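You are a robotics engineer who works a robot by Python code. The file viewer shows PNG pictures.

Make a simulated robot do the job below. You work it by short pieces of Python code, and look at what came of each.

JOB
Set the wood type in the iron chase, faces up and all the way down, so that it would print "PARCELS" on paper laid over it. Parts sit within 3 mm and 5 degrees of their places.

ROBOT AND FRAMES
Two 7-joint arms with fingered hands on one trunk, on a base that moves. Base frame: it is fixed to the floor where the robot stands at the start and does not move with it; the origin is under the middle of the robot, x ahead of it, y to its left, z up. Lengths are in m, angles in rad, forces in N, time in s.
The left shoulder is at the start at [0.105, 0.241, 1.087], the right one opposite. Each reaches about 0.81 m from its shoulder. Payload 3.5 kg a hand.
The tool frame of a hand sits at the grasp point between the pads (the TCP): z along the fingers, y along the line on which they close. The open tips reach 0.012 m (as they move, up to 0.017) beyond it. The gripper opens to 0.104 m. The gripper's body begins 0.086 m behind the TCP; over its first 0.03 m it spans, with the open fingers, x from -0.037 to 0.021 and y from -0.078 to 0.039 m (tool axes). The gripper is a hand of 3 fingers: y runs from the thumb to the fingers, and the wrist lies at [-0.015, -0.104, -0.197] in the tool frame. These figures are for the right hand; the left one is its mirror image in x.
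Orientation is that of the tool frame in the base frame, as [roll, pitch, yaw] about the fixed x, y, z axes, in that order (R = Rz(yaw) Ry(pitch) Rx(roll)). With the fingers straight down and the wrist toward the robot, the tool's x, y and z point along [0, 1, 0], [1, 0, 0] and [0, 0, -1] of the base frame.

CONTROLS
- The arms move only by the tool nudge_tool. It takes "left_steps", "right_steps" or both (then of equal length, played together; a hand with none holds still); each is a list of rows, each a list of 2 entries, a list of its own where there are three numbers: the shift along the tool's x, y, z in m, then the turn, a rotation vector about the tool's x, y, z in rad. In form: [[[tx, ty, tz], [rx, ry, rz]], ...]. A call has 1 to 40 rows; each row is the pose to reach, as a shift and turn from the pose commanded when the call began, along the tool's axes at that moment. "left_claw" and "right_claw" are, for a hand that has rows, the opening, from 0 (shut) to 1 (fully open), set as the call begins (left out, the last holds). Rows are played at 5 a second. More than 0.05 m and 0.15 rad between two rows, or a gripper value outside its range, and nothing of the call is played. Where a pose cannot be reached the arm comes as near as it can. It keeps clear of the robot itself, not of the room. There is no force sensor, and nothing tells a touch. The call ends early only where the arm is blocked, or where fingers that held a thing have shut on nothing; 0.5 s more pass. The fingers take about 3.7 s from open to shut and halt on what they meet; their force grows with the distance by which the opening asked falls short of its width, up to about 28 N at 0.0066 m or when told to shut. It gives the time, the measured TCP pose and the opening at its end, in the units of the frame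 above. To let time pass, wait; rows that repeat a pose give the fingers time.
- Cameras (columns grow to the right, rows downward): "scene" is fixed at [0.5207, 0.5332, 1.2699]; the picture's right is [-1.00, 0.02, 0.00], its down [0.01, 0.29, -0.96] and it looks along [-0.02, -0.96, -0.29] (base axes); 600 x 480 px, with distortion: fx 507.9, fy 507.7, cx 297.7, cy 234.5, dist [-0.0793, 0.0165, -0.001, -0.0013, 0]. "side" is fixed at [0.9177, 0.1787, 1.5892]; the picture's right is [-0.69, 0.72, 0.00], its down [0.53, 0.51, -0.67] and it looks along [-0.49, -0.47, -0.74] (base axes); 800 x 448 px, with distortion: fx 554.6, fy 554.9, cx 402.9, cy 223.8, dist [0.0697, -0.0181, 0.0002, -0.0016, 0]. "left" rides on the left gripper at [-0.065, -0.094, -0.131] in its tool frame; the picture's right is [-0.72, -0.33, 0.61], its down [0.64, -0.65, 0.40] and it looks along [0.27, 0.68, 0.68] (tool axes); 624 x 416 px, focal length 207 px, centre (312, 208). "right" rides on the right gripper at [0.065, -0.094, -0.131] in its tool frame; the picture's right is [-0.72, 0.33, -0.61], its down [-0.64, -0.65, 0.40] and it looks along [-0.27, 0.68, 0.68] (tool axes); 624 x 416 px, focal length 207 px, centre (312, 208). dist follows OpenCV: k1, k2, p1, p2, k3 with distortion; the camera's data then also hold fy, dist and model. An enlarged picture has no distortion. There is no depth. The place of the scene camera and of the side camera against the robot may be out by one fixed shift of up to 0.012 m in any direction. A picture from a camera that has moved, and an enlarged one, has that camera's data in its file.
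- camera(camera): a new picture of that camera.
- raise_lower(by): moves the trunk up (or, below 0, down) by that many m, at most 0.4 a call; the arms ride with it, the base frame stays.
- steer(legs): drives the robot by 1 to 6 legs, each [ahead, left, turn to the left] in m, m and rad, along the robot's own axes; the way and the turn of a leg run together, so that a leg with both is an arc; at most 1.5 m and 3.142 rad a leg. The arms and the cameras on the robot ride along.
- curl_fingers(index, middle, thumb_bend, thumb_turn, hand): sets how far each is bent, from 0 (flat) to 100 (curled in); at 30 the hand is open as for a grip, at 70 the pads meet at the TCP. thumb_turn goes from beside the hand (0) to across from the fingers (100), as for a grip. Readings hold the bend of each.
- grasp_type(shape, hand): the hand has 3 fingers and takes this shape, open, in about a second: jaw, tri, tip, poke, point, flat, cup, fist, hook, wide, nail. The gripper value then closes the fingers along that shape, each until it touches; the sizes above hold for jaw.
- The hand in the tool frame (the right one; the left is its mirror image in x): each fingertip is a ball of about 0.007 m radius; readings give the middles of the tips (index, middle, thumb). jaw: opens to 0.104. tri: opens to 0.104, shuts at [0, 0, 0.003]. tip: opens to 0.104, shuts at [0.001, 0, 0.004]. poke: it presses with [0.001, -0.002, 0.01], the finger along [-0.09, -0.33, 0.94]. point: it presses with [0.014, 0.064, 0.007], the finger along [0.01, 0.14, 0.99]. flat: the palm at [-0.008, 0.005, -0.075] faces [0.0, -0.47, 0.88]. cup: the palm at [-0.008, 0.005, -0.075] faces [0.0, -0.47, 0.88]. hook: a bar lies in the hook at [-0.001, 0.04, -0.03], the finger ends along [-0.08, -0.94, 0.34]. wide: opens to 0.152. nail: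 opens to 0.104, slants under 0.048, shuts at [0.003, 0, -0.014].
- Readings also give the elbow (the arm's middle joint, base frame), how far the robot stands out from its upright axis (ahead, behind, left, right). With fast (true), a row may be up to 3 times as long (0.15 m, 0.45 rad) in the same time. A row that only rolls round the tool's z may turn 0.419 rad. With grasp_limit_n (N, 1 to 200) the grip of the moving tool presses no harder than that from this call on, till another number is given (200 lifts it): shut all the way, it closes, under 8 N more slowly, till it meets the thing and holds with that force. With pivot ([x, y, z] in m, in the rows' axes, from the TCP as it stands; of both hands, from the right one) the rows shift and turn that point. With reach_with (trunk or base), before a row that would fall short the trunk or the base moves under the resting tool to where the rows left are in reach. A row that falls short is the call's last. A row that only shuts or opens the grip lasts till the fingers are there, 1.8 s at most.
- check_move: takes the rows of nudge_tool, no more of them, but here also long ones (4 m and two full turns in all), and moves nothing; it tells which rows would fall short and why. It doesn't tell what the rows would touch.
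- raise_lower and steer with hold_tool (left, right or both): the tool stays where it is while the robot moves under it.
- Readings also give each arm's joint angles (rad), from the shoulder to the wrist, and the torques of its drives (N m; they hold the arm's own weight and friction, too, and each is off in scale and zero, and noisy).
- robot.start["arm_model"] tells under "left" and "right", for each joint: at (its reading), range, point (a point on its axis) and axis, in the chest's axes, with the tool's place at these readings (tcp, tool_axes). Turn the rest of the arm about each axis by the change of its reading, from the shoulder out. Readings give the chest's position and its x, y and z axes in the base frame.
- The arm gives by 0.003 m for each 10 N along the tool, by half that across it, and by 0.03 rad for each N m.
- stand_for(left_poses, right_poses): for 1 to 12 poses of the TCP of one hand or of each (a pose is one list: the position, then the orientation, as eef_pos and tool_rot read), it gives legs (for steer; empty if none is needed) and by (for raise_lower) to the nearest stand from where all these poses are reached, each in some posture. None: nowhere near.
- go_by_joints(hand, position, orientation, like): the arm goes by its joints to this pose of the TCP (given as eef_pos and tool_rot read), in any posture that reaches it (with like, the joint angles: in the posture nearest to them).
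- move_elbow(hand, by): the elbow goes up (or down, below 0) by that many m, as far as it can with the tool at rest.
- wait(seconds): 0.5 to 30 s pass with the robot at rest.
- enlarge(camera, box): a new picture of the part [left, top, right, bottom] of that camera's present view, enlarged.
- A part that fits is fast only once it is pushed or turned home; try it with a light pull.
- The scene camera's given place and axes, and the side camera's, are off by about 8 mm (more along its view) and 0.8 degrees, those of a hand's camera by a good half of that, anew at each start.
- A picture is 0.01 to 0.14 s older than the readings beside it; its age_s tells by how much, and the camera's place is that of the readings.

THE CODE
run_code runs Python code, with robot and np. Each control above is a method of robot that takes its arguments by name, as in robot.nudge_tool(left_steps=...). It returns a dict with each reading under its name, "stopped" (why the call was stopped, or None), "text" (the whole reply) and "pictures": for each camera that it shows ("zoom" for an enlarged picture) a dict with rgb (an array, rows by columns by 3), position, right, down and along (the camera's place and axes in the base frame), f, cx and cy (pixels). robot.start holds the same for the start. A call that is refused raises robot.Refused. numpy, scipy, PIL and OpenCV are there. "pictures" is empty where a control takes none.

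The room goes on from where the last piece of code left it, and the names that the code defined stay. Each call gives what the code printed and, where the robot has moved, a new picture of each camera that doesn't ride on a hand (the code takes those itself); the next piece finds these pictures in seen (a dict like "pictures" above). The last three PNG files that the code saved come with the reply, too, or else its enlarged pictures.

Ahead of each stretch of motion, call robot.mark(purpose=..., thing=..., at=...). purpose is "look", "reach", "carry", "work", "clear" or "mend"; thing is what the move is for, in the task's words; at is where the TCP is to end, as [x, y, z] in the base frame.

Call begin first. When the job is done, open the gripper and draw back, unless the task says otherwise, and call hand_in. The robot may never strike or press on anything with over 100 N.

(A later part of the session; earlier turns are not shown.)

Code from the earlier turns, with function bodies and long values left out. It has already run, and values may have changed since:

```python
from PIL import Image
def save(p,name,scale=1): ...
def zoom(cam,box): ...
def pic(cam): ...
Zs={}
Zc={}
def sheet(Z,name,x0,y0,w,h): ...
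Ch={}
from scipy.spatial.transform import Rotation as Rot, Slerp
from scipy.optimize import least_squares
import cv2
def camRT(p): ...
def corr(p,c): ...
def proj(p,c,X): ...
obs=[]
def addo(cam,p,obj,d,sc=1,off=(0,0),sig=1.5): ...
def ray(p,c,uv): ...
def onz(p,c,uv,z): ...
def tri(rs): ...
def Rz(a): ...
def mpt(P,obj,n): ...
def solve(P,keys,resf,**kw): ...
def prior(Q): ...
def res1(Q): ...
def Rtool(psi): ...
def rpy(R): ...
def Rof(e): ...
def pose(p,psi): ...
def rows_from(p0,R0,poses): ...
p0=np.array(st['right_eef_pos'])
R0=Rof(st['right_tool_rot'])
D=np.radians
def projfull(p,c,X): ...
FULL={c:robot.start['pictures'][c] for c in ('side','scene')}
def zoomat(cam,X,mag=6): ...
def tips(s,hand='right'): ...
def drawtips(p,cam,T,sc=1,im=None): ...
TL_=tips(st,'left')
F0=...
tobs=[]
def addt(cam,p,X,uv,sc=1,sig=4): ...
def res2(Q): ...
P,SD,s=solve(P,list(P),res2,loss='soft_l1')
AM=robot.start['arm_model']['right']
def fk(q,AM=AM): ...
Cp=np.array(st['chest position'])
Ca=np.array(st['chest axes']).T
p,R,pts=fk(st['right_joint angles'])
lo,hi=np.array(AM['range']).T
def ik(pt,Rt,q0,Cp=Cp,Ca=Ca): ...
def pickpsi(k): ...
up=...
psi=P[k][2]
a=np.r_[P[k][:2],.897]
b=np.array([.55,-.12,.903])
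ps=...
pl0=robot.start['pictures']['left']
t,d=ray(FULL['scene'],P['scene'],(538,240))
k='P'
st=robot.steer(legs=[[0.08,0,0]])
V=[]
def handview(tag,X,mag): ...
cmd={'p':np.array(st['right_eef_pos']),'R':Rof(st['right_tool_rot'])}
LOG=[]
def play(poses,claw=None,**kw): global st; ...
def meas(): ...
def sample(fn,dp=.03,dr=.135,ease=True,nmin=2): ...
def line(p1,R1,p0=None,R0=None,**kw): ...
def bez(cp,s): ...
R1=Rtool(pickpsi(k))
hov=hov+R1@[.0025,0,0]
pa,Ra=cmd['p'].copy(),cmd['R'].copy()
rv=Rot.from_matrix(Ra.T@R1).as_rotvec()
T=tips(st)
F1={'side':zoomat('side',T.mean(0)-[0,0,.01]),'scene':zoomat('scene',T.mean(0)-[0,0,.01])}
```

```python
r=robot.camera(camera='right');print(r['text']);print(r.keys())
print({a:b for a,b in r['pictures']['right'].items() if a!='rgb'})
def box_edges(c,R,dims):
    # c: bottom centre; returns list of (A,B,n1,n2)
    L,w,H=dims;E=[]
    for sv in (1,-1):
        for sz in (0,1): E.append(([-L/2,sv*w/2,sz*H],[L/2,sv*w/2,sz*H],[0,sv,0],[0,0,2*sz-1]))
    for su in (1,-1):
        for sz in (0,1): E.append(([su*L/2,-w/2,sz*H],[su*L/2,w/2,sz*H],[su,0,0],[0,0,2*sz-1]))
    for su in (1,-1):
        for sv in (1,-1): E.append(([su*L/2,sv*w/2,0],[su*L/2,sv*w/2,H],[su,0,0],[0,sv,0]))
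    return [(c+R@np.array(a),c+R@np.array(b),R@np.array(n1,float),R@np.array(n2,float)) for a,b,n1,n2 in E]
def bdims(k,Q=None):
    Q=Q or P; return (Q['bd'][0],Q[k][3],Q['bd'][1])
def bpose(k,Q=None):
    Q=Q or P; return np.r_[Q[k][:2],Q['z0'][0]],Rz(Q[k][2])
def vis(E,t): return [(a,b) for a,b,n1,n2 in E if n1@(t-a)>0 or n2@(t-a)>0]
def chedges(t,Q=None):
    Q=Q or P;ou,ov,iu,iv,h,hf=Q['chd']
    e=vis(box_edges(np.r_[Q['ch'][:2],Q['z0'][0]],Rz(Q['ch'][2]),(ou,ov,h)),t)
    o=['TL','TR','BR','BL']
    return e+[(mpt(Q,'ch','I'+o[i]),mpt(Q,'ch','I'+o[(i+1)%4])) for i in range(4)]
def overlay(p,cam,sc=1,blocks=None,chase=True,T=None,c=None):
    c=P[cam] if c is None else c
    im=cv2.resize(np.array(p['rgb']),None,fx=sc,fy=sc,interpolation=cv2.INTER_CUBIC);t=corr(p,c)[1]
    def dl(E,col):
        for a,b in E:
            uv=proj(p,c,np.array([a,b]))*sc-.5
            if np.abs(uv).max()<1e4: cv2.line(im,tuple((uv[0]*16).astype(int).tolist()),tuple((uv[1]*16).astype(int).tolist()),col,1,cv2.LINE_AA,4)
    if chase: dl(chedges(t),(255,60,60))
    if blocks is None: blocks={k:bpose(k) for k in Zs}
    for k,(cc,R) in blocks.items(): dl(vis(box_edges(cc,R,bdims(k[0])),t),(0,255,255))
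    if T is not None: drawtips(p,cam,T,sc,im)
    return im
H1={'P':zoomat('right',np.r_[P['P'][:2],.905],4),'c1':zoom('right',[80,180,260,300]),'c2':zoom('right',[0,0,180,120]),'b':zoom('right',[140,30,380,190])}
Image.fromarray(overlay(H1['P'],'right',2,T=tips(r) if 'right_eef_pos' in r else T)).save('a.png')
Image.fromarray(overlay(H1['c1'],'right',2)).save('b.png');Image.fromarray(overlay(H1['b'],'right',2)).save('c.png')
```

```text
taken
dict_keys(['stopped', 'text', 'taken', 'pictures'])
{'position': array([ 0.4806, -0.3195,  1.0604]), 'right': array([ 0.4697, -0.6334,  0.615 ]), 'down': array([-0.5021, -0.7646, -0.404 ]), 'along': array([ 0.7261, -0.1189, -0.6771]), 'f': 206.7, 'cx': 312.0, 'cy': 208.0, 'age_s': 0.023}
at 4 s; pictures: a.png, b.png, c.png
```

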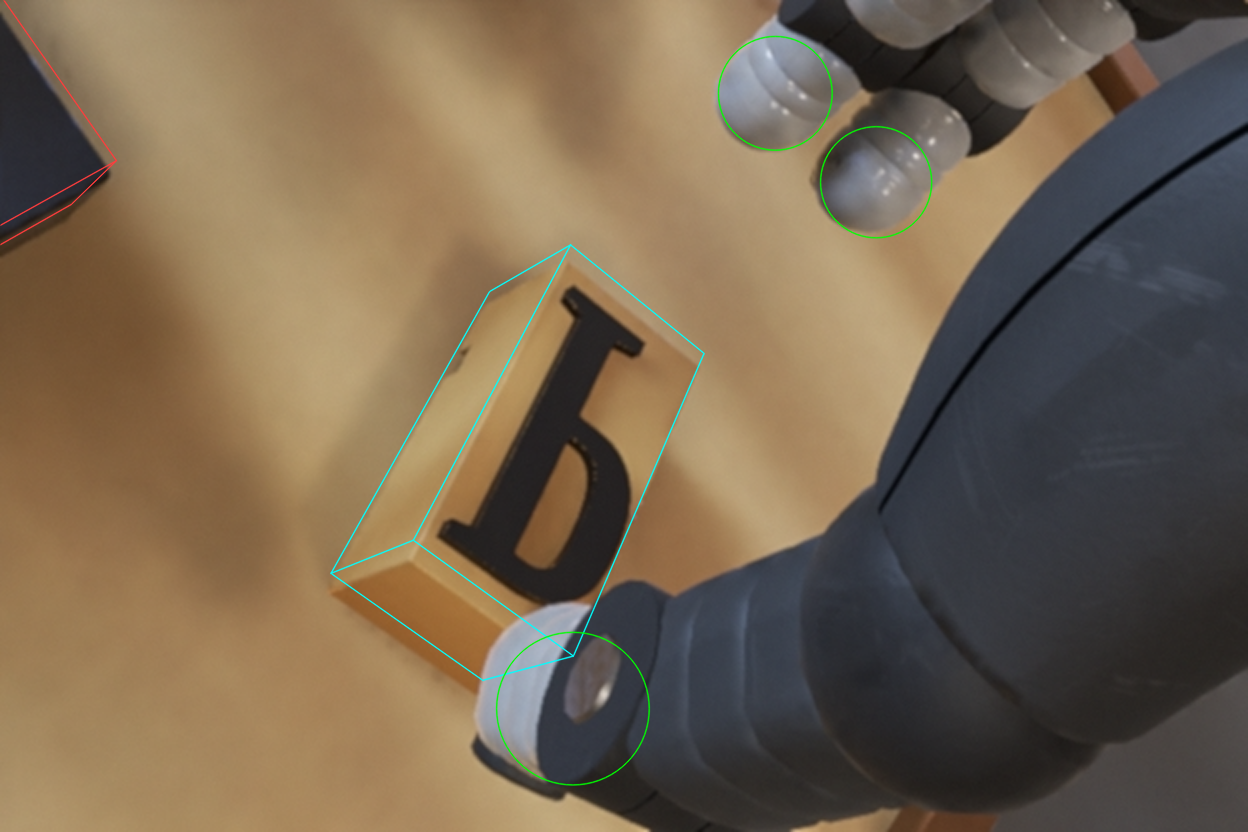

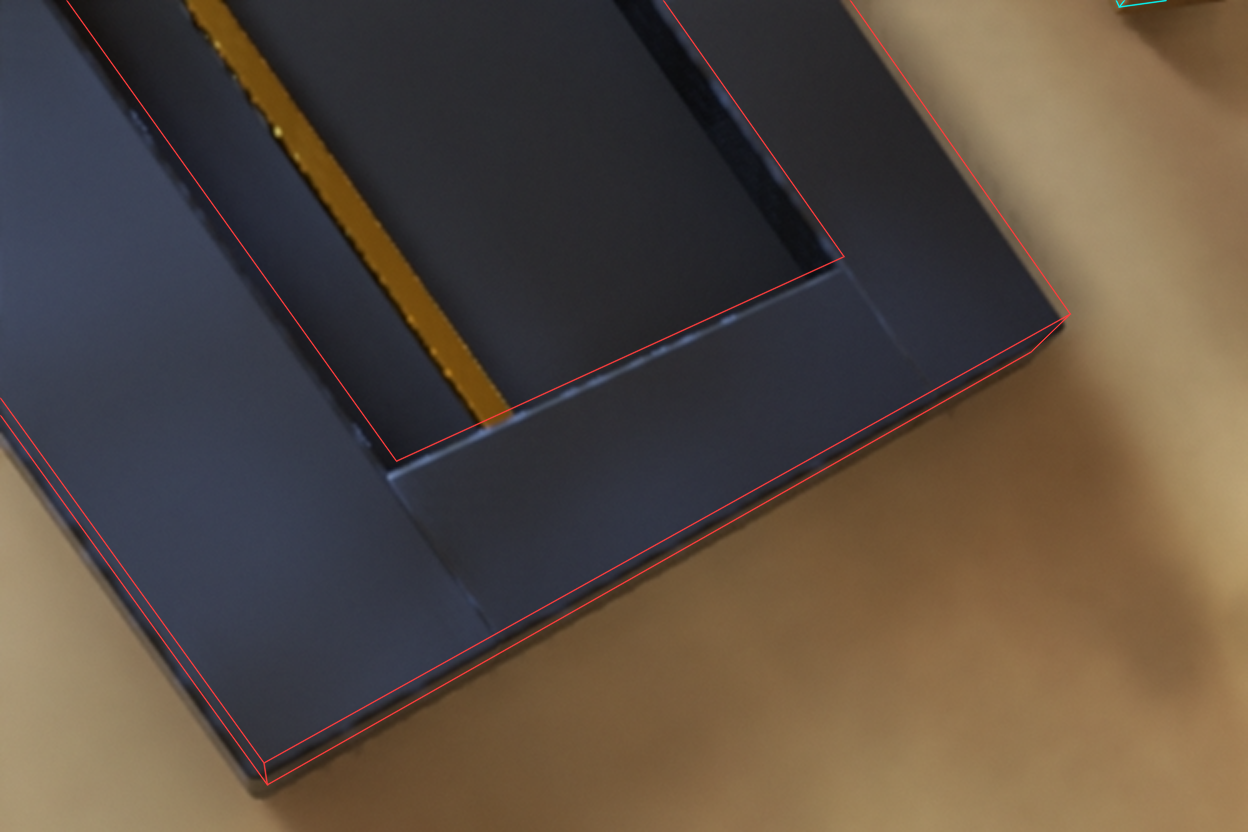

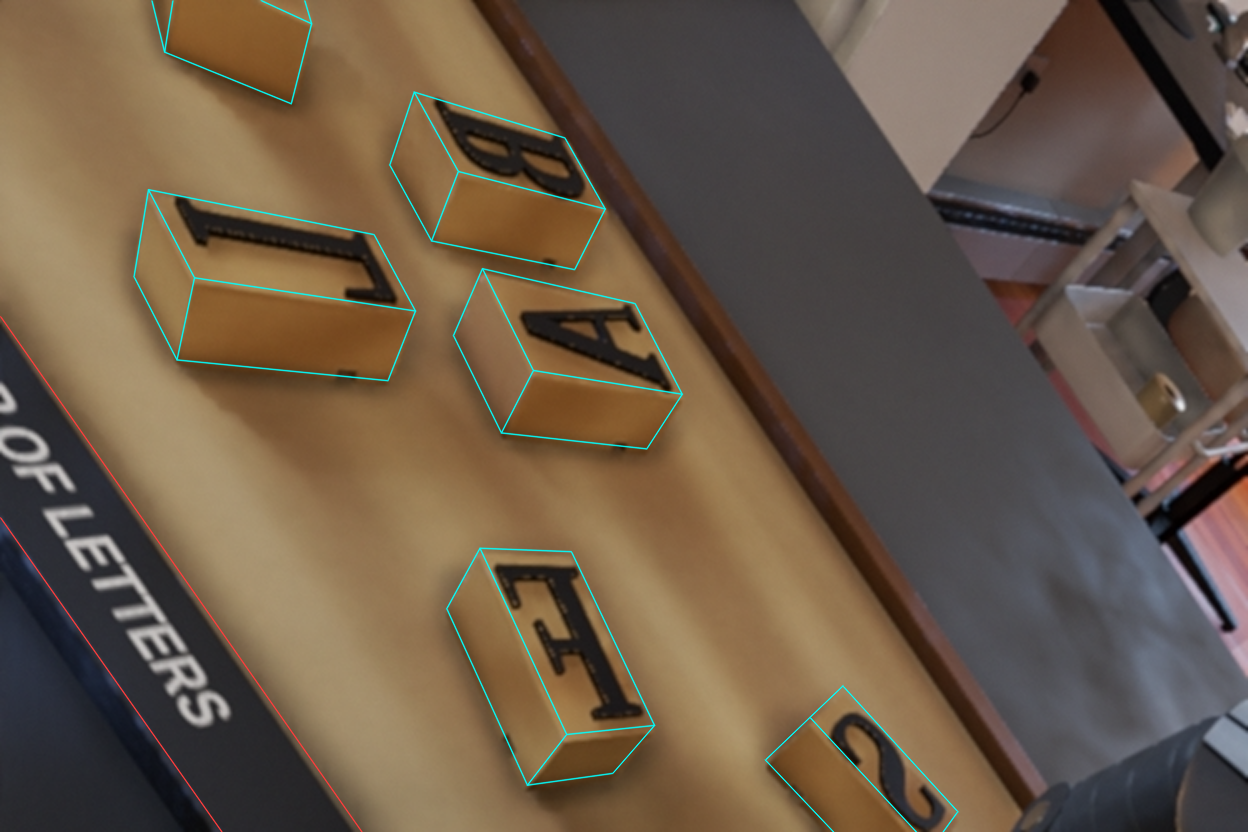

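```python
from scipy.ndimage import map_coordinates, gaussian_filter1d
print(st['pictures'].keys())
def tc(s):
    Rc,t=camRT(s['pictures']['right']);Rt=Rof(s['right_tool_rot']);return Rt.T@Rc,Rt.T@(t-np.array(s['right_eef_pos']))
Rtc,ttc=tc(robot.start);print(Rtc,ttc)
if 'right' in st['pictures']: print(tc(st))
def tool_of(p):
    Rc,t=camRT(p);Rt=Rc@Rtc.T;return t-Rt@ttc,Rt
print(tool_of(H1['P'])[0],cmd['p'],tool_of(V[0][1])[0])
def hits_box(t,X,c,R,dims,shrink=.0004):
    o=R.T@(t-c);d=(X-t)@R
    lo_=np.array([-dims[0]/2,-dims[1]/2,0])+shrink;hi_=np.array([dims[0]/2,dims[1]/2,dims[2]])-shrink
    with np.errstate(divide='ignore',invalid='ignore'):
        a=(lo_-o)/d;b=(hi_-o)/d
    tn=np.minimum(a,b).max(1);tf=np.maximum(a,b).min(1)
    return (tn<tf)&(tn<1)&(tf>0)
def near_seg(t,X,a,b,r):
    out=np.zeros(len(X),bool);d=X-t;L=np.linalg.norm(d,axis=1);d=d/L[:,None]
    for s in np.linspace(0,1,12):
        c=a+(b-a)*s-t;l=np.minimum(d@c,L);out|=np.linalg.norm(c-d*l[:,None],axis=1)<r
    return out
def hand_caps(pt,Rt,ft):
    ft=np.array(ft);C=[]
    for i in (0,1):
        j1=ft[i]+[0,.008,-.010];j2=ft[i]+[0,.012,-.035]
        C+=[(ft[i],j1,.0095),(j1,j2,.011),(j2,np.array([ft[i][0],.02,-.085]),.013)]
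    C+=[(ft[2],ft[2]+[0,-.005,-.02],.0105),(ft[2]+[0,-.005,-.02],np.array([0,-.04,-.055]),.012),(np.array([0,-.04,-.055]),np.array([0,-.02,-.10]),.021),(np.array([-.005,.01,-.09]),np.array([-.015,-.1,-.2]),.035)]
    return [(pt+Rt@a,pt+Rt@b,r) for a,b,r in C]
def search(p,c,A,B,S,rad,half=4):
    im=p.setdefault('_f',np.asarray(p['rgb'],float));X=A+(B-A)*S[:,None];uv=proj(p,c,X);e=proj(p,c,np.array([A,B]));d=e[1]-e[0];d/=np.linalg.norm(d);n=np.array([-d[1],d[0]])
    o=np.arange(-rad-3,rad+3.01,.5);l=np.arange(-half,half+1);out=[]
    for s,u in zip(S,uv):
        G=u+o[:,None,None]*n+l[None,:,None]*d-.5
        if G.min()<1 or G[...,0].max()>im.shape[1]-2 or G[...,1].max()>im.shape[0]-2: continue
        pr=np.stack([map_coordinates(im[...,ch],[G[...,1],G[...,0]],order=1).mean(1) for ch in range(3)],1)
        g=np.linalg.norm(gaussian_filter1d(pr,1.6,axis=0,order=1),axis=1)*2
        i=6+np.argmax(g[6:-6])
        if g[i]<g[i-1] or g[i]<g[i+1] or g[i]<2.5: continue
        dd=.5*(g[i-1]-g[i+1])/(g[i-1]-2*g[i]+g[i+1]-1e-9)
        out.append((s,u+(o[i]+dd*.5)*n,n,g[i],pr))
    return out
def chbox(Q=None):
    Q=Q or P;return np.r_[Q['ch'][:2],Q['z0'][0]],Rz(Q['ch'][2]),(Q['chd'][0],Q['chd'][1],Q['chd'][4])
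def chwalls():
    c,R,_=chbox();ou,ov,iu,iv,h,hf=P['chd']
    return [(c+R@[s*(ou+iu)/4,0,0],R,((ou-iu)/2,ov,h)) for s in (1,-1)]+[(c+R@[0,s*(ov+iv)/4,0],R,(ou,(ov-iv)/2,h)) for s in (1,-1)]
def edge_obs(p,c,objs,blocks,caps=(),radm=.0015,step=9):
    # returns obj -> (unit coords, uv, normal)
    Rc,t=corr(p,c);res={}
    for k in objs:
        cc,R,dm=chbox() if k=='ch' else (*blocks[k],bdims(k));U=[];UV=[];N=[]
        for A,B,n1,n2 in box_edges(cc,R,dm):
            v=(t-A)/np.linalg.norm(t-A);f1,f2=n1@v,n2@v
            if max(f1,f2)<=0 or (A-t)@Rc[:,2]<.03 or (B-t)@Rc[:,2]<.03: continue
            if min(f1,f2)>0 and (k=='ch' or min(f1,f2)<.15): continue
            e=proj(p,c,np.array([A,B]));n=int(np.linalg.norm(e[1]-e[0])/(step*(2 if k=='ch' else 1)))
            if n<3: continue
            S=np.linspace(0,1,min(n,80)+1)[1:-1];X=A+(B-A)*S[:,None];ok=np.ones(len(S),bool)
            for j,(c2,R2) in blocks.items():
                if j!=k: ok&=~hits_box(t,X,c2,R2,np.array(bdims(j))+[0,0,.002],-.0008)
            if k!='ch':
                for w in chwalls(): ok&=~hits_box(t,X,*w,-.0003)
            for a,b,r in caps: ok&=~near_seg(t,X,a,b,r)
            if not ok.any(): continue
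            rad=max(2.5,radm*p['f']/((A+B)/2-t).dot(Rc[:,2]))
            for s,uv,nn,g,pr in search(p,c,A,B,S[ok],rad):
                if k!='ch' and pr[:,0].min()<70 and np.linalg.norm(cc[:2]-P['ch'][:2])>.0 and not inchase(cc): continue
                U.append(R.T@(A+(B-A)*s-cc)/dm);UV.append(uv);N.append(nn)
        if U: res[k]=(np.array(U),np.array(UV),np.array(N))
    return res
def toch(X):
    c,R,_=chbox();return (np.array(X)-c)@R
def fromch(x):
    c,R,_=chbox();return c+R@np.array(x,float)
def inchase(X):
    x=toch(X);return abs(x[0])<.03 and abs(x[1])<.11
def shifted(p,dl):
    # picture with the tool pose corrected by dl (world shift, rotvec about TCP)
    pt,Rt=tool_of(p);Rc,t=camRT(p);Rd=Rot.from_rotvec(dl[3:]).as_matrix();q=dict(p);R2=Rd@Rc
    q['position']=pt+dl[:3]+Rd@(t-pt);q['right'],q['down'],q['along']=R2.T;return q
P['d0']=np.zeros(6);P['d1']=np.zeros(6);P['d2']=np.zeros(6)
H1['E']=zoom('right',[150,316,300,416])
views=[('side',Zs[k],None,[]) for k in Zs]+[('scene',Zc[k],None,[]) for k in Zc]+[('side',Ch['s1'],None,[]),('side',Ch['s2'],None,[]),('scene',Ch['c1'],None,[]),('left',Ch['l1'],None,[]),('right',Ch['r1'],'d0',[]),('right',V[0][1],'d1',[])]
caps1=hand_caps(*tool_of(H1['P']),st['right_fingertips'])
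views+=[('right',H1[k],'d2',caps1) for k in H1]
# fingertip observations: cam, pic, station, tool pose, tip in tool, uv, sigma
TO=[]
def addtip(cam,p,dn,tp,ft,uv,sc,sig): TO.append((cam,p,dn,tp,np.array(ft),np.array(uv,float)/sc,sig))
tp0=tool_of(Ch['r1']);f0=robot.start['right_fingertips'];tp1=tool_of(H1['P']);f1=st['right_fingertips']
for f,uv in zip(f0,[(383,422),(317,395),(763,160)]): addtip('side',F0['side'],'d0',tp0,f,uv,1.3,4)
addtip('scene',F0['scene'],'d0',tp0,f0[0],(216,342),1.3,3);addtip('scene',F0['scene'],'d0',tp0,f0[2],(686,324),1.3,3)
addtip('right',F0['r1'],'d0',tp0,f0[0],(278,176),1,4);addtip('right',F0['r1'],'d0',tp0,f0[1],(345,238),1,4)
addtip('right',H1['P'],'d2',tp1,f1[0],(774,97),2,3);addtip('right',H1['P'],'d2',tp1,f1[1],(869,178),2,3);addtip('right',H1['P'],'d2',tp1,f1[2],(560,700),2,8)
addtip('side',F1['side'],'d2',tp1,f1[2],(767,138),1.5,3);addtip('side',F1['side'],'d2',tp1,f1[0],(532,424),1.5,4)
addtip('scene',F1['scene'],'d2',tp1,f1[2],(907,394),2,3);addtip('scene',F1['scene'],'d2',tp1,f1[0],(430,463),2,3)
obs2=[('P','tTR',(413,560),H1['P']),('P','bTR',(331,592),H1['P']),('P','tBR',(569,262),H1['P']),('P','tBL',(703,368),H1['P']),('ch','IBR',(389,474),H1['c1']),('ch','ITR',(839,266),H1['c1']),('ch','OTR',(1066,325),H1['c1'])]
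def gpose(Q,k): return chbox(Q) if k=='ch' else (*bpose(k,Q),bdims(k,Q))
def res3(Q,EO):
    r=[np.array(prior(Q))*.6]
    for dn in [k for k in Q if k[0]=='d']: r.append(Q[dn]/np.array([.0012]*3+[.003]*3))
    for cam,p,obj,n,uv,sig in obs:
        if obj=='ch' or not EO: r.append((proj(p,Q[cam],mpt(Q,obj,n))[0]-uv)/sig if cam!='right' else (proj(shifted(p,Q['d0']),Q[cam],mpt(Q,obj,n))[0]-uv)/sig)
    for obj,n,uv,p in obs2: r.append(proj(shifted(p,Q['d2']),Q['right'],mpt(Q,obj,n))[0]-np.array(uv)/2)
    for cam,p,dn,(pt,Rt),f,uv,sig in TO:
        X=pt+Q[dn][:3]+Rot.from_rotvec(Q[dn][3:]).apply(Rt@f)
        r.append((proj(shifted(p,Q[dn]) if cam=='right' else p,Q[cam],X)[0]-uv)/sig)
    G={k:gpose(Q,k) for k in list(Zs)+['ch']}
    for cam,p,dn,eo in EO:
        if not eo: continue
        X=np.vstack([G[k][0]+(U*G[k][2])@G[k][1].T for k,(U,_,_) in eo.items()]);UV=np.vstack([e[1] for e in eo.values()]);N=np.vstack([e[2] for e in eo.values()])
        r.append(((proj(shifted(p,Q[dn]) if dn else p,Q[cam],X)-UV)*N).sum(1)/1.0)
    return np.concatenate(r)
import time;t0=time.time()
P,SD,s=solve(P,list(P),lambda Q:res3(Q,[]),loss='soft_l1')
for it in range(2):
    BL={k:bpose(k) for k in Zs}
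    EO=[(cam,p,dn,edge_obs(shifted(p,P[dn]) if dn else p,P[cam],list(Zs)+['ch'],BL,caps,.0012 if it==0 else .0008)) for cam,p,dn,caps in views]
    P,SD,s=solve(P,list(P),lambda Q:res3(Q,EO),loss='soft_l1',max_nfev=25)
    print(len(s.fun),np.median(np.abs(s.fun)),time.time()-t0)
for k in P: print(k,np.round(P[k]*1e3,2),np.round(SD[k]*1e3,2))
print(sum(P[k][3] for k in 'PARCELS'))
Image.fromarray(overlay(shifted(H1['P'],P['d2']),'right',2)).save('a.png');Image.fromarray(overlay(Ch['c1'],'scene',2)).save('b.png')
```

```text
dict_keys([])
[[-0.7167 -0.6423 -0.2716]
 [ 0.3255 -0.6525  0.6843]
 [-0.6168  0.4021  0.6767]] [ 0.0645 -0.0924 -0.1313]
[ 0.5845 -0.3626  0.9289] [ 0.5855 -0.3631  0.928 ] [ 0.4537 -0.3385  1.0891]
3966 0.2976315607285235 25.82969856262207
4199 0.2926800355024553 34.992589712142944
z0 [872.75] [1.31]
bd [44.53 20.75] [0.22 0.1 ]
chd [ 84.88 211.02  46.   172.03  15.38   5.58] [0.41 1.03 0.28 0.86 0.1  0.37]
side [-1.67 -6.01  1.06 -2.17 -0.79 -0.98] [2.9  1.22 4.16 0.48 2.89 3.11]
scene [  3.79 -10.22   5.    -2.28  -8.54  10.93] [3.7  0.97 4.38 0.27 4.   1.26]
left [ 2.08 -0.02 -7.23  4.83  5.19  4.23] [2.48 2.15 2.2  3.79 3.83 3.7 ]
right [-4.11 -1.12 -8.31  2.43  2.32 -4.9 ] [0.63 0.82 0.95 3.23 2.68 3.36]
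ch [ 539.01 -196.5  -126.34] [1.09 1.18 4.19]
E [  484.75  -398.83 -1203.02    22.71] [0.95 1.07 4.48 0.15]
P [  585.26  -367.1  -2919.06    23.68] [1.04 1.05 4.58 0.14]
S [  691.75  -316.76 -1477.11    18.72] [1.34 1.22 4.51 0.11]
F [ 634.87 -253.72 1233.49   21.73] [1.19 1.16 4.44 0.12]
L [ 644.31 -157.88 2876.68   20.72] [1.37 1.39 4.5  0.11]
A [ 707.47 -185.49 2814.5    29.65] [1.51 1.45 4.41 0.15]
B [ 732.65 -130.94 2875.24   24.74] [1.69 1.65 4.44 0.13]
R [  697.88   -69.69 -2051.01    26.75] [1.72 1.77 4.36 0.14]
C [ 602.19    2.89 2606.88   25.7 ] [1.73 1.92 4.55 0.14]
d0 [-0.55 -0.53 -0.12  1.52 -1.31  0.03] [0.97 1.03 0.89 2.42 2.2  2.3 ]
d1 [ 0.24  2.43 -0.78 -5.7  -1.03 -2.76] [0.96 1.36 1.06 4.35 2.81 2.91]
d2 [ 0.53 -0.35  0.78  0.34  1.38  3.21] [0.99 1.   1.04 2.27 2.26 2.4 ]
0.1679289034249988
at 4 s; pictures: a.png, b.png
```

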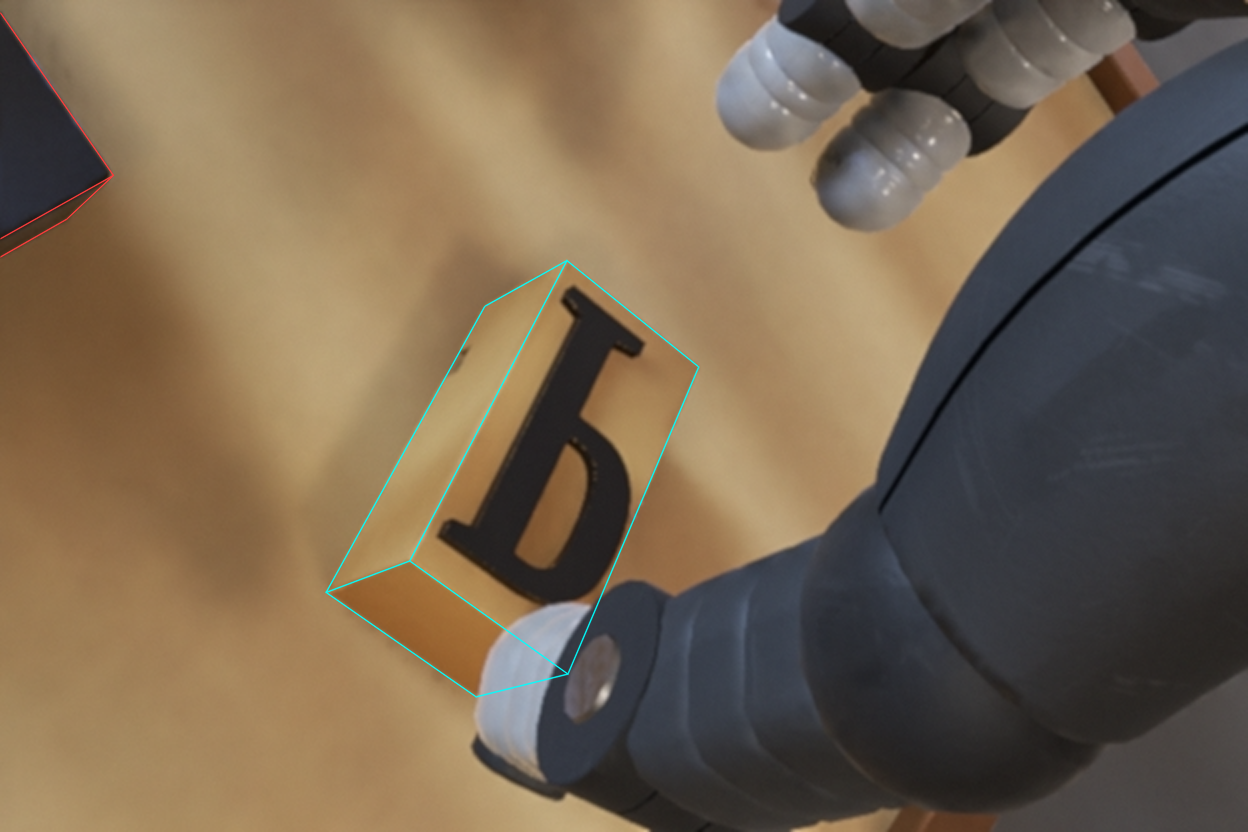

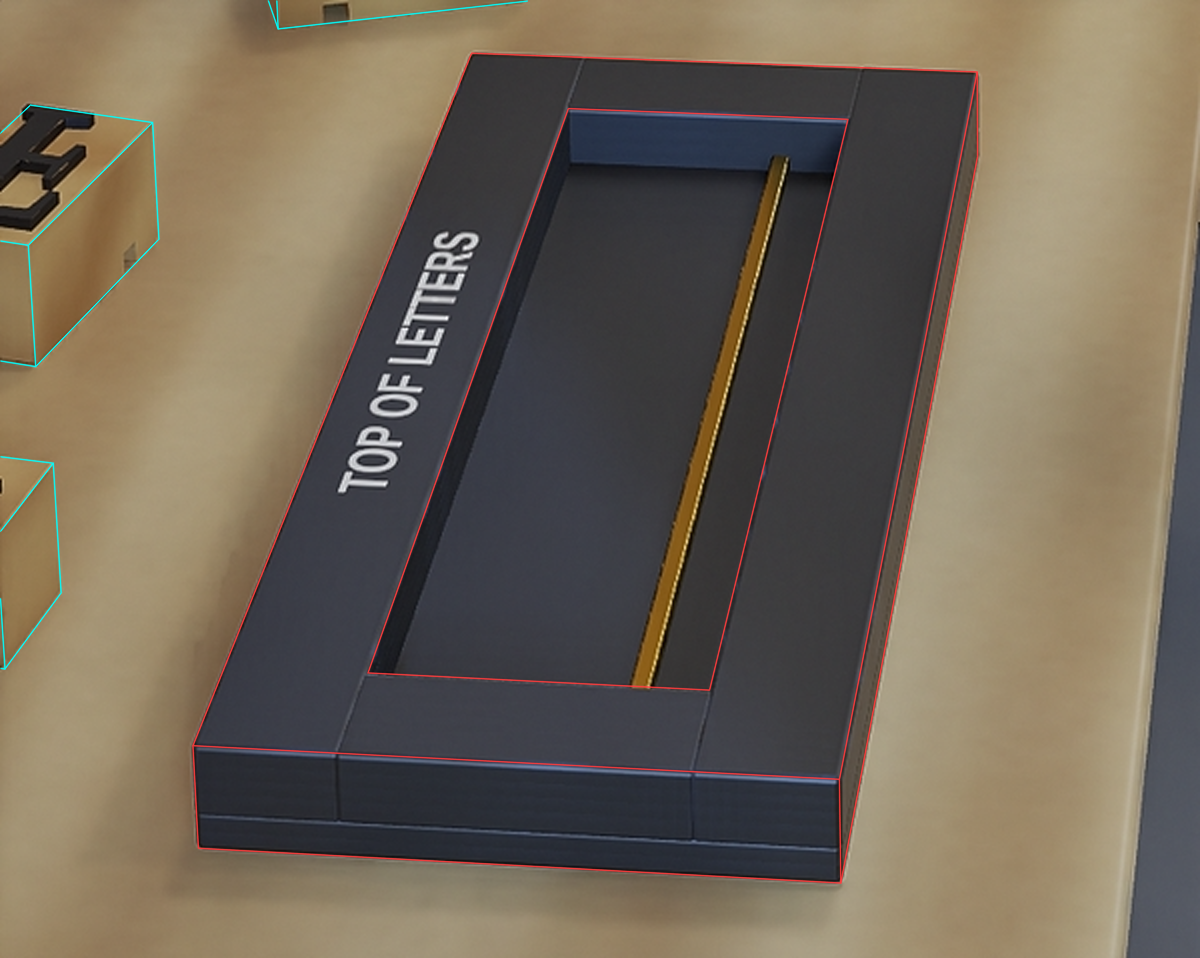

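```python
BL={k:bpose(k) for k in Zs}
held=None
def locate(verbose=True):
    tiles=[zoom('right',[x,y,x+208,y+138.6]) for x in (0,190) for y in (0,138.6,277.3)]
    ref=tiles[-1]
    for t_ in tiles:
        for a in ('position','right','down','along'): t_[a]=ref[a]
    pt,Rt=tool_of(ref);dl=np.zeros(6);B={k:v for k,v in BL.items() if k!=held}
    for radm in (.004,.002,.001,.0008):
        pp=pt+dl[:3];RR=Rot.from_rotvec(dl[3:]).as_matrix()@Rt
        caps=hand_caps(pp,RR,st['right_fingertips'])
        if held: caps.append((pp+RR@[0,-.015,.01],pp+RR@[0,.015,.01],.024))
        eos=[(t_,edge_obs(shifted(t_,dl),P['right'],list(B)+['ch'],B,caps,radm,step=12)) for t_ in tiles]
        dat=[]
        for t_,eo in eos:
            if not eo: continue
            G={k:(chbox() if k=='ch' else (*B[k],bdims(k))) for k in eo}
            dat.append((t_,np.vstack([G[k][0]+(U*G[k][2])@G[k][1].T for k,(U,_,_) in eo.items()]),np.vstack([e[1] for e in eo.values()]),np.vstack([e[2] for e in eo.values()])))
        f=lambda d:np.concatenate([((proj(shifted(t_,d),P['right'],X)-UV)*N).sum(1) for t_,X,UV,N in dat]+[d/np.array([.002]*3+[.006]*3)])
        s=least_squares(f,dl,x_scale=.001,loss='soft_l1' if radm>.0015 else 'cauchy');dl=s.x
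    pp=pt+dl[:3];RR=Rot.from_rotvec(dl[3:]).as_matrix()@Rt
    if verbose: print('locate: n',len(s.fun),'med',np.round(np.median(np.abs(s.fun)),2),'true',pp,'true-read',np.round(dl[:3]*1e3,1),np.round(np.degrees(dl[3:]),2),'true-cmd',np.round((pp-cmd['p'])*1e3,1),np.round(np.degrees(Rot.from_matrix(RR@cmd['R'].T).as_rotvec()),2))
    return pp,RR,dl,tiles
def show(X,loc,blocks=None,tipsd=True,chase=True):
    pp,RR,dl,tiles=loc;T=pp+np.array(st['right_fingertips'])@RR.T if tipsd else None
    blocks=BL if blocks is None else blocks
    a=zoomat('side',X);b=zoomat('scene',X);c=zoomat('right',X,4)
    for n in ('position','right','down','along'): c[n]=tiles[0][n]
    c=shifted(c,dl)
    Image.fromarray(overlay(a,'side',1.5,blocks,chase,T=T)).save('a.png');Image.fromarray(overlay(b,'scene',2,blocks,chase,T=T)[130:830]).save('b.png');Image.fromarray(overlay(c,'right',1.6,blocks,chase,T=T)).save('c.png')
    return a,b,c
def grasp_pose(k,depth=.0045):
    c,R=BL[k];psi=(np.arctan2(R[1,0],R[0,0])+np.pi+D(90))%(2*np.pi)-D(90);Rt=Rtool(psi)
    return c+[0,0,P['bd'][1]-depth]-Rt@[-.002,-.0005,.0038],Rt
loc=locate()
off=loc[0]-cmd['p']
g,Rg=grasp_pose('P')
play(line(g-off,Rg,dp=.015))
loc=locate();print('want',g)
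_=show(g,loc)
```

```text
locate: n 317 med 0.39 true [ 0.585  -0.363   0.9298] true-read [ 0.5 -0.3  0.9] [-0.01  0.11  0.17] true-cmd [-0.5  0.2  1.8] [ 0.15  0.13 -0.01]
t 4.6 stopped None | pos [ 0.5856 -0.3657  0.8929] err mm [-0.2 -0.5  1.9] rot err deg [-0.06  0.02  0.04] open 0.0627
  tips [[0.0064, 0.038, 0.0041], [-0.0114, 0.0381, 0.0041], [-0.0007, -0.0392, 0.0032]] q [0.923, 1.403, -0.593, 2.079, 1.251, -1.121, 0.419] tau [8.42, 8.59, 5.32, 0.01, -0.19, 0.63, 0.17]
locate: n 296 med 0.38 true [ 0.5861 -0.3652  0.8927] true-read [0.2 1.1 1. ] [0.03 0.02 0.18] true-cmd [ 0.3 -0.   1.7] [0.16 0.04 0.14]
want [ 0.5853 -0.365   0.8928]
at 5 s; pictures: scene, side, a.png, b.png, c.png
```

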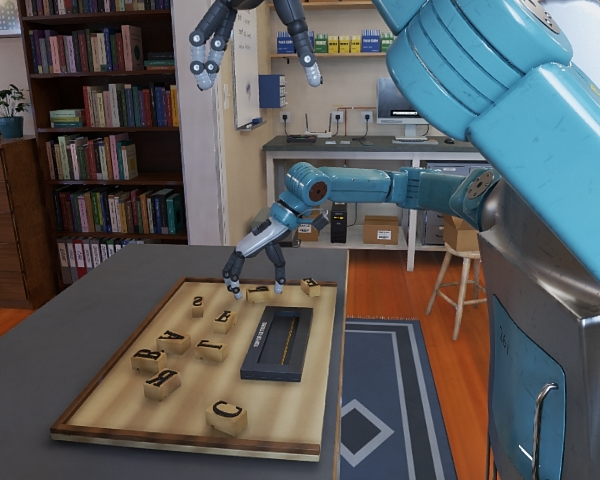

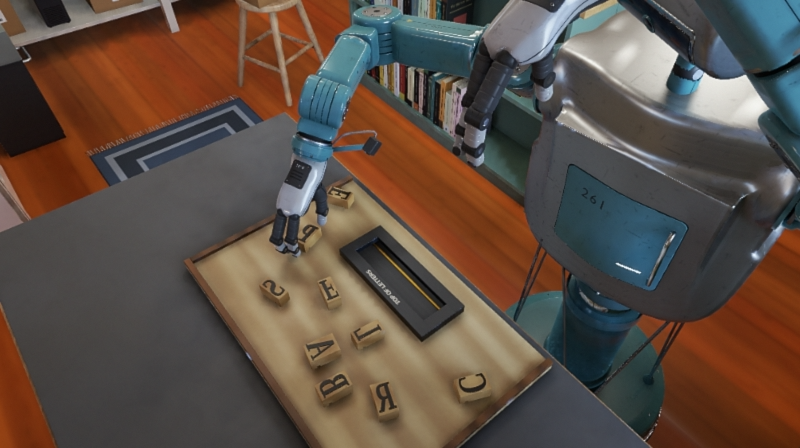

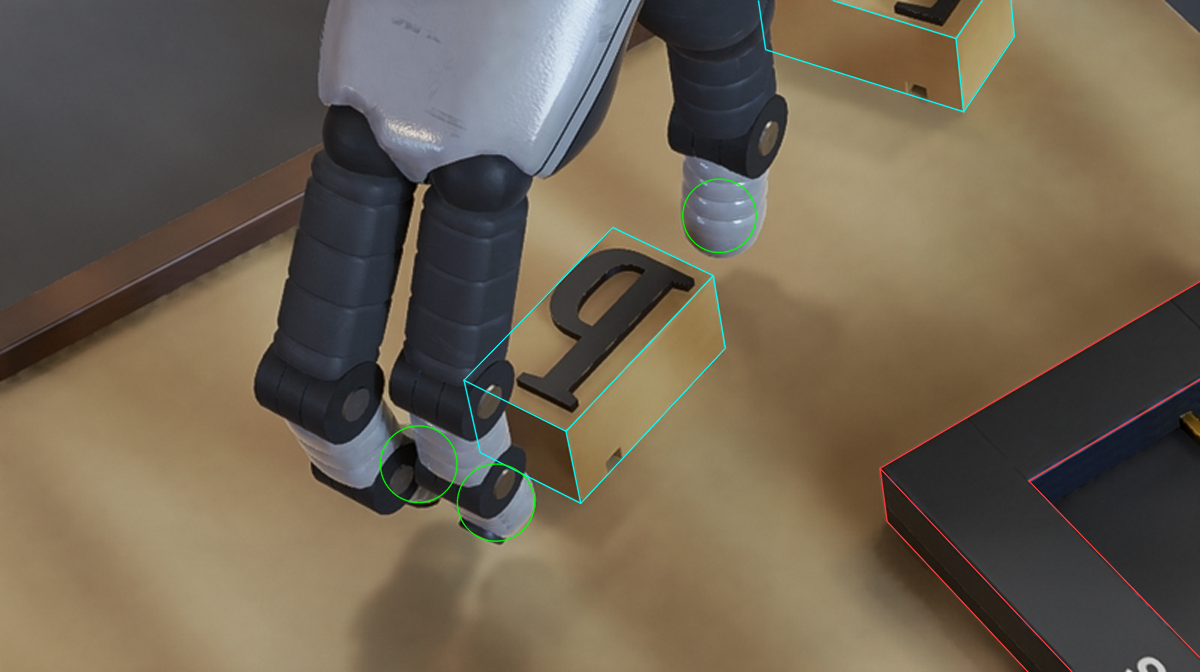

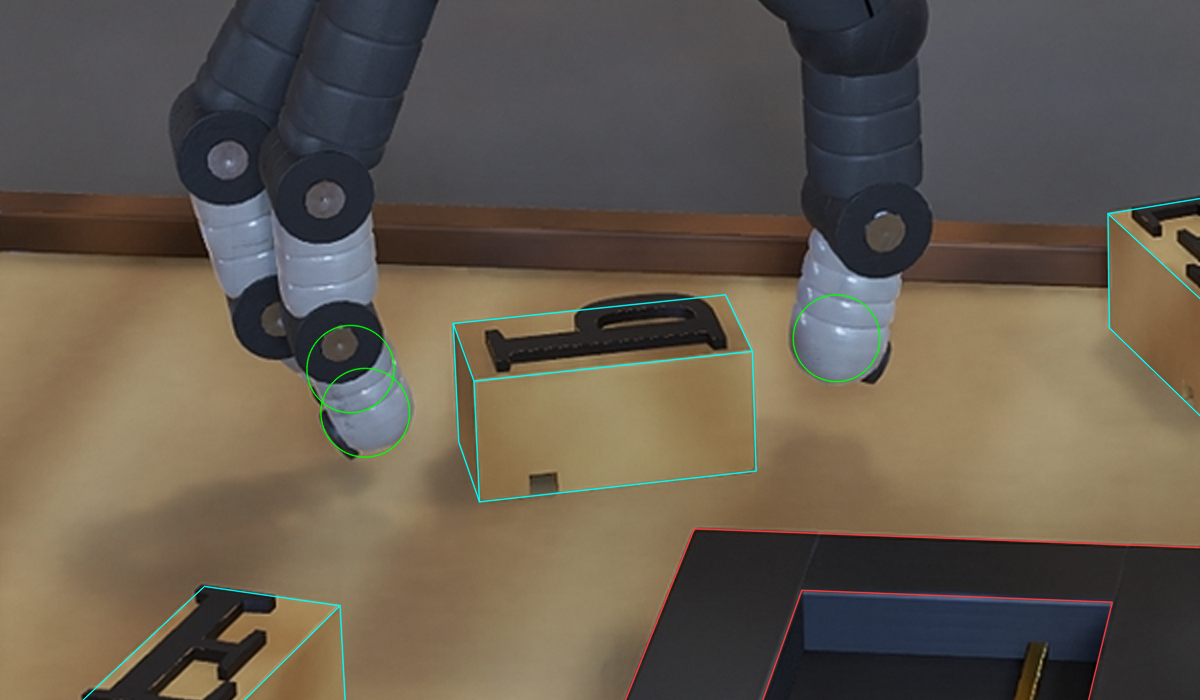

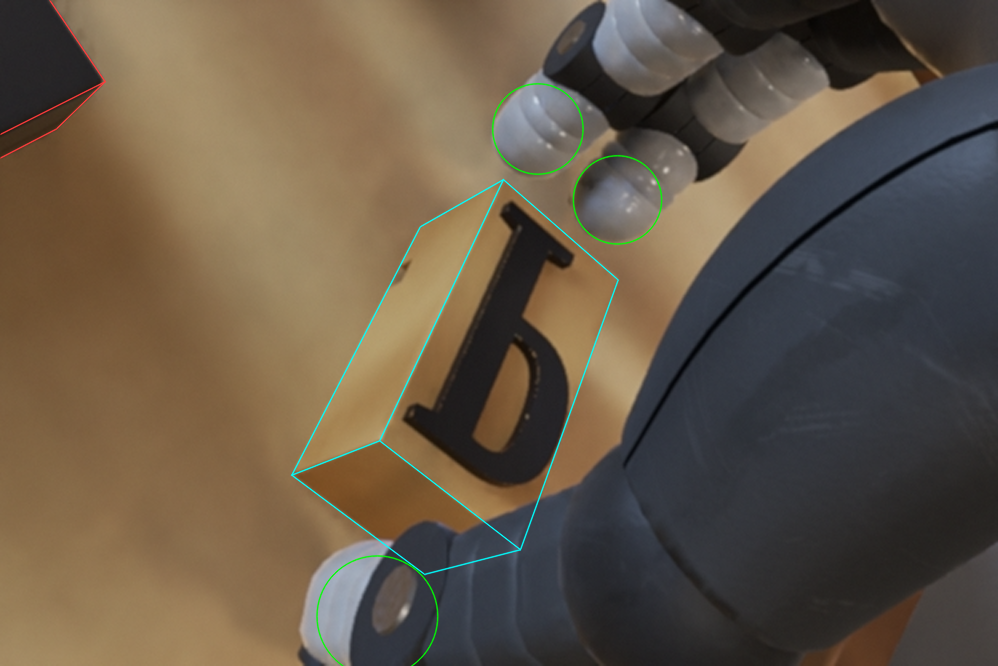

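```python
play([(cmd['p'],cmd['R'])],claw=.36,grasp_limit_n=8)
held='P'
loc=locate()
_=show(g,loc)
```

```text
t 5.9 stopped None | pos [ 0.5856 -0.3657  0.8931] err mm [-0.2 -0.5  2.1] rot err deg [-0.16 -0.07 -0.08] open 0.0392
  tips [[0.0058, 0.0258, 0.0038], [-0.0108, 0.0261, 0.0036], [0.0006, -0.0299, 0.0034]] q [0.923, 1.403, -0.593, 2.079, 1.251, -1.121, 0.419] tau [8.86, 7.82, 5.14, 0.11, -0.17, 0.52, 0.12]
locate: n 265 med 0.39 true [ 0.5861 -0.3652  0.8929] true-read [0.2 1.1 1.1] [0.01 0.01 0.18] true-cmd [ 0.3 -0.   1.9] [0.12 0.03 0.12]
at 6 s; pictures: scene, side, a.png, b.png, c.png
```

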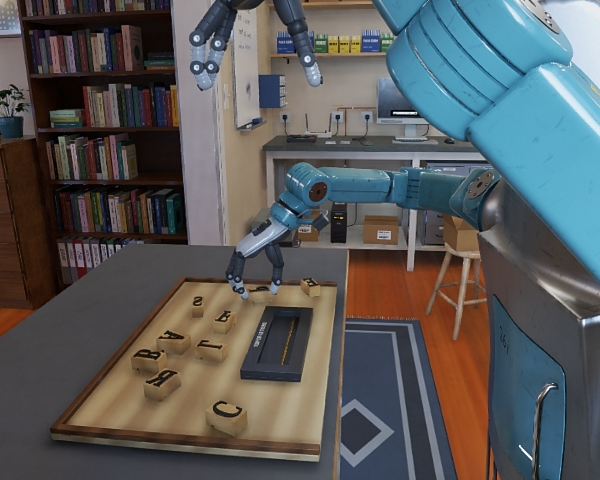

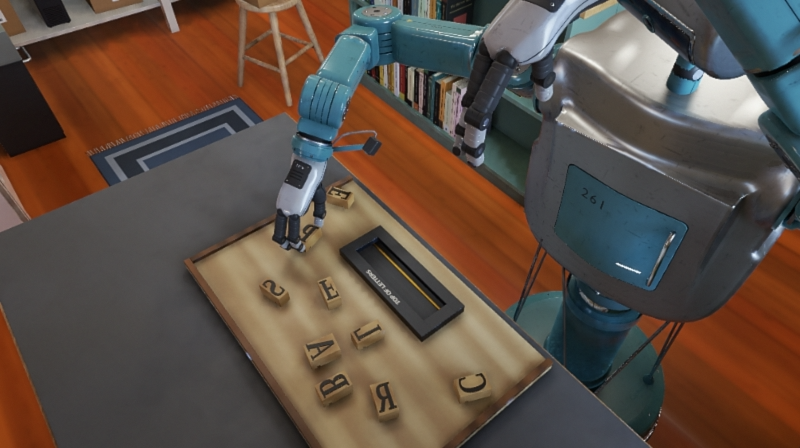

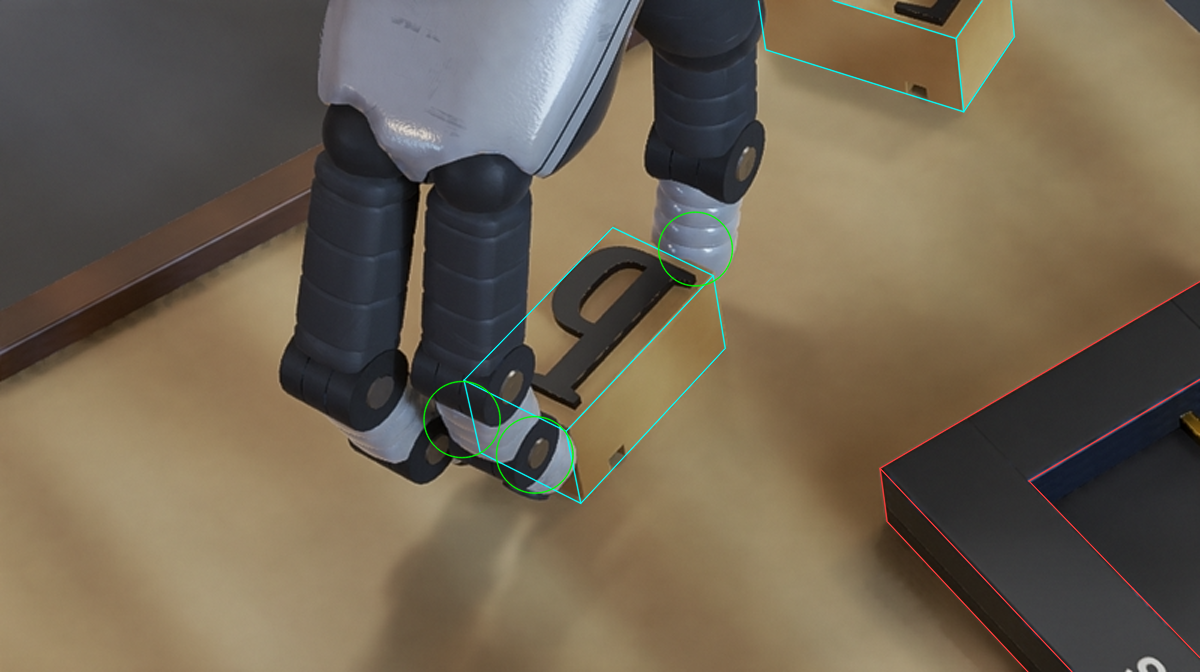

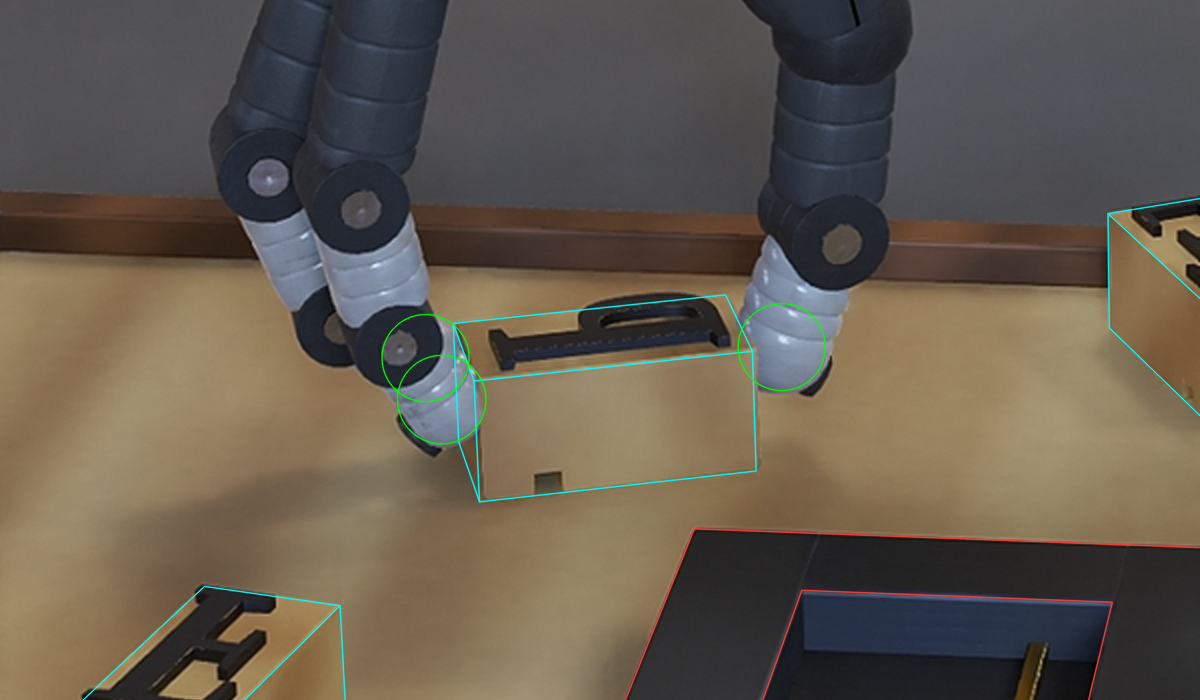

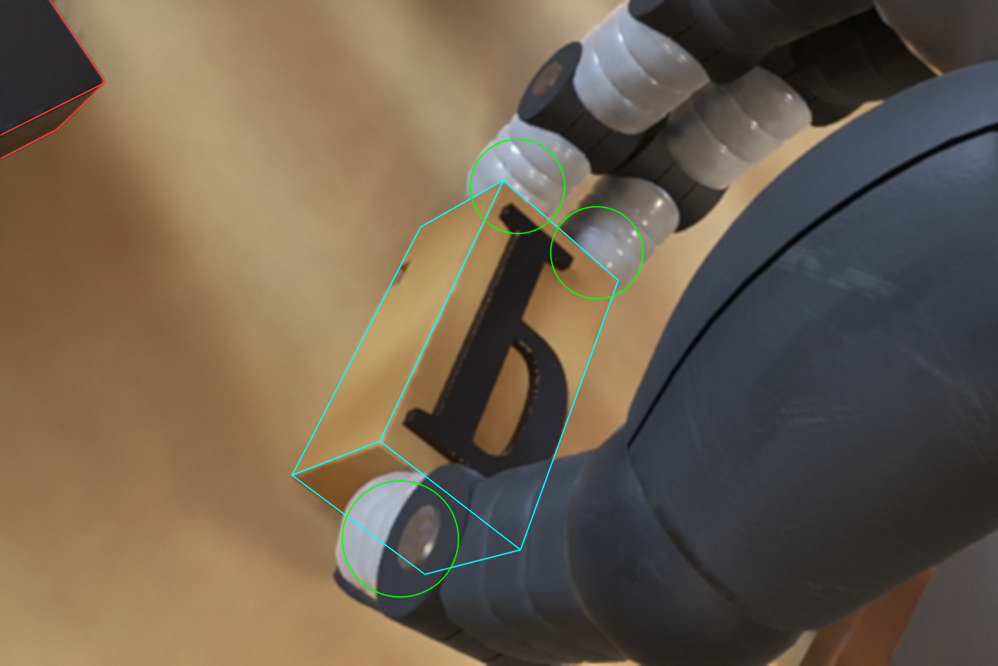

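```python
def psi_of(R): return (np.arctan2(R[1,1],R[0,1])+D(100))%(2*np.pi)-D(100)
def arc(p1,R1,h0=.06,h1=.03,lead=.10,tail=.03,pre=None):
    pa,Ra=(cmd['p'].copy(),cmd['R'].copy()) if pre is None else pre
    dpsi=psi_of(R1)-psi_of(Ra);rv=Rot.from_matrix((Rz(dpsi)@Ra).T@R1).as_rotvec();Z=np.array([0,0,1.])
    def fn(s):
        u=np.clip((s-lead)/(1-lead-tail),0,1);u=u*u*(3-2*u)
        return bez([pa,pa+Z*h0*.7,pa+Z*h0,p1+Z*h1,p1+Z*h1*.6,p1],s),Rz(dpsi*u)@Ra@Rot.from_rotvec(rv*u).as_matrix()
    return sample(fn,dp=.022,dr=.142)
def checked(poses):
    t=robot.check_move(right_steps=rows_from(cmd['p'],cmd['R'],poses))['text']
    print(len(poses),'rows:',t.split('right fingertips')[0].strip());assert t.startswith('every row')
    return poses
def fit_block(k,pose0,loc,tilt=True,others=None,radms=(.0025,.0015,.001,.0007)):
    pp,RR,dl,tiles=loc;c0,R0=pose0;X=c0+[0,0,.01]
    a=zoomat('side',X);b=zoomat('scene',X);c=zoomat('right',X,4)
    for n in ('position','right','down','along'): c[n]=tiles[0][n]
    vs=[('side',a),('scene',b),('right',shifted(c,dl))];caps=hand_caps(pp,RR,st['right_fingertips']);x=np.zeros(6)
    def ps(x):
        Rn=Rot.from_rotvec(x[3:]).as_matrix()@R0;return c0+R0@[0,0,.016]+x[:3]-Rn@[0,0,.016],Rn
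    for radm in radms:
        B=dict(BL);B[k]=ps(x)
        dat=[(cam,p,edge_obs(p,P[cam],[k],B,caps,radm,step=5).get(k)) for cam,p in vs];dat=[d for d in dat if d[2] is not None]
        def f(x):
            cc,R=ps(x)
            return np.concatenate([((proj(p,P[cam],cc+(U*bdims(k))@R.T)-UV)*N).sum(1) for cam,p,(U,UV,N) in dat]+[x/np.array([.002]*3+[.03]*3)])
        s=least_squares(f,x,x_scale=.001,loss='soft_l1' if radm>.002 else 'cauchy');x=s.x
    cc,R=ps(x);print('fit',k,'n',[(d[0],len(d[2][0])) for d in dat],'med',np.round(np.median(np.abs(s.fun)),2),'moved mm',np.round(x[:3]*1e3,1),'deg',np.round(np.degrees(x[3:]),1))
    rep(k,(cc,R));return cc,R
def rep(k,ps):
    cc,R=ps
    if inchase(cc):
        l=toch(cc);print('  ',k,'in chase frame: u %.2f  v %.2f (%.2f..%.2f)  over floor %.2f'%(l[0]*1e3,l[1]*1e3,(l[1]-P[k][3]/2)*1e3,(l[1]+P[k][3]/2)*1e3,(l[2]-P['chd'][5])*1e3),'rot deg',np.round(np.degrees(Rot.from_matrix(Rz(P['ch'][2]).T@R).as_rotvec()),1))
def cmd_for(k,local):
    # tool command that takes held block k (pose BL[k]) to this place in the chase frame
    cc,R=BL[k];Rd=Rz(P['ch'][2])@R.T
    return fromch(local)+Rd@(loc[0]-cc)-(loc[0]-cmd['p']),Rd@cmd['R']
BL['P']=fit_block('P',BL['P'],loc)
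inh=(loc[1].T@(BL['P'][0]-loc[0]),loc[1].T@BL['P'][1]);print(inh[0])
edge=-P['chd'][3]/2
vP=edge+.0018+P['P'][3]/2
p1,R1=cmd_for('P',[0,vP,.026])
robot.mark(purpose='carry',thing='wood type P',at=[float(a) for a in cmd_for('P',[0,vP-.001,.0065])[0]])
play(checked(arc(p1,R1,.055,.03)))
loc=locate()
BL['P']=fit_block('P',(loc[0]+loc[1]@inh[0],loc[1]@inh[1]),loc)
_=show(BL['P'][0],loc,tipsd=False)
```

```text
fit P n [('side', 65), ('scene', 64), ('right', 87)] med 0.21 moved mm [-0.6 -0.1  0.2] deg [1.3 0.5 0.3]
[-0.0013 -0.0019  0.0199]
23 rows: every row is in reach
t 11.0 stopped None | pos [ 0.5275 -0.2694  0.9161] err mm [-0.1  0.3 -0.6] rot err deg [-0.31  0.15 -0.35] open 0.0402
  tips [[0.0058, 0.0258, 0.0038], [-0.0108, 0.0261, 0.0036], [0.0001, -0.029, 0.0029]] q [1.868, 0.819, -1.564, 1.571, 2.161, -1.991, -2.128] tau [15.16, 0.07, 5.03, -0.53, 0.33, -0.38, 0.18]
locate: n 85 med 0.59 true [ 0.5302 -0.2704  0.9184] true-read [-0.   2.1  2.1] [-0.07 -0.33 -0.92] true-cmd [ 2.5 -0.6  1.7] [-0.55 -0.37 -1.16]
fit P n [('side', 83), ('scene', 80), ('right', 85)] med 0.35 moved mm [-0.6  0.6 -0.6] deg [1.9 0.4 0.3]
   P in chase frame: u 1.65  v -71.87 (-83.71..-60.04)  over floor 19.61 rot deg [ 1.4  0.2 -1. ]
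at 11 s; pictures: scene, side, a.png, b.png, c.png
```

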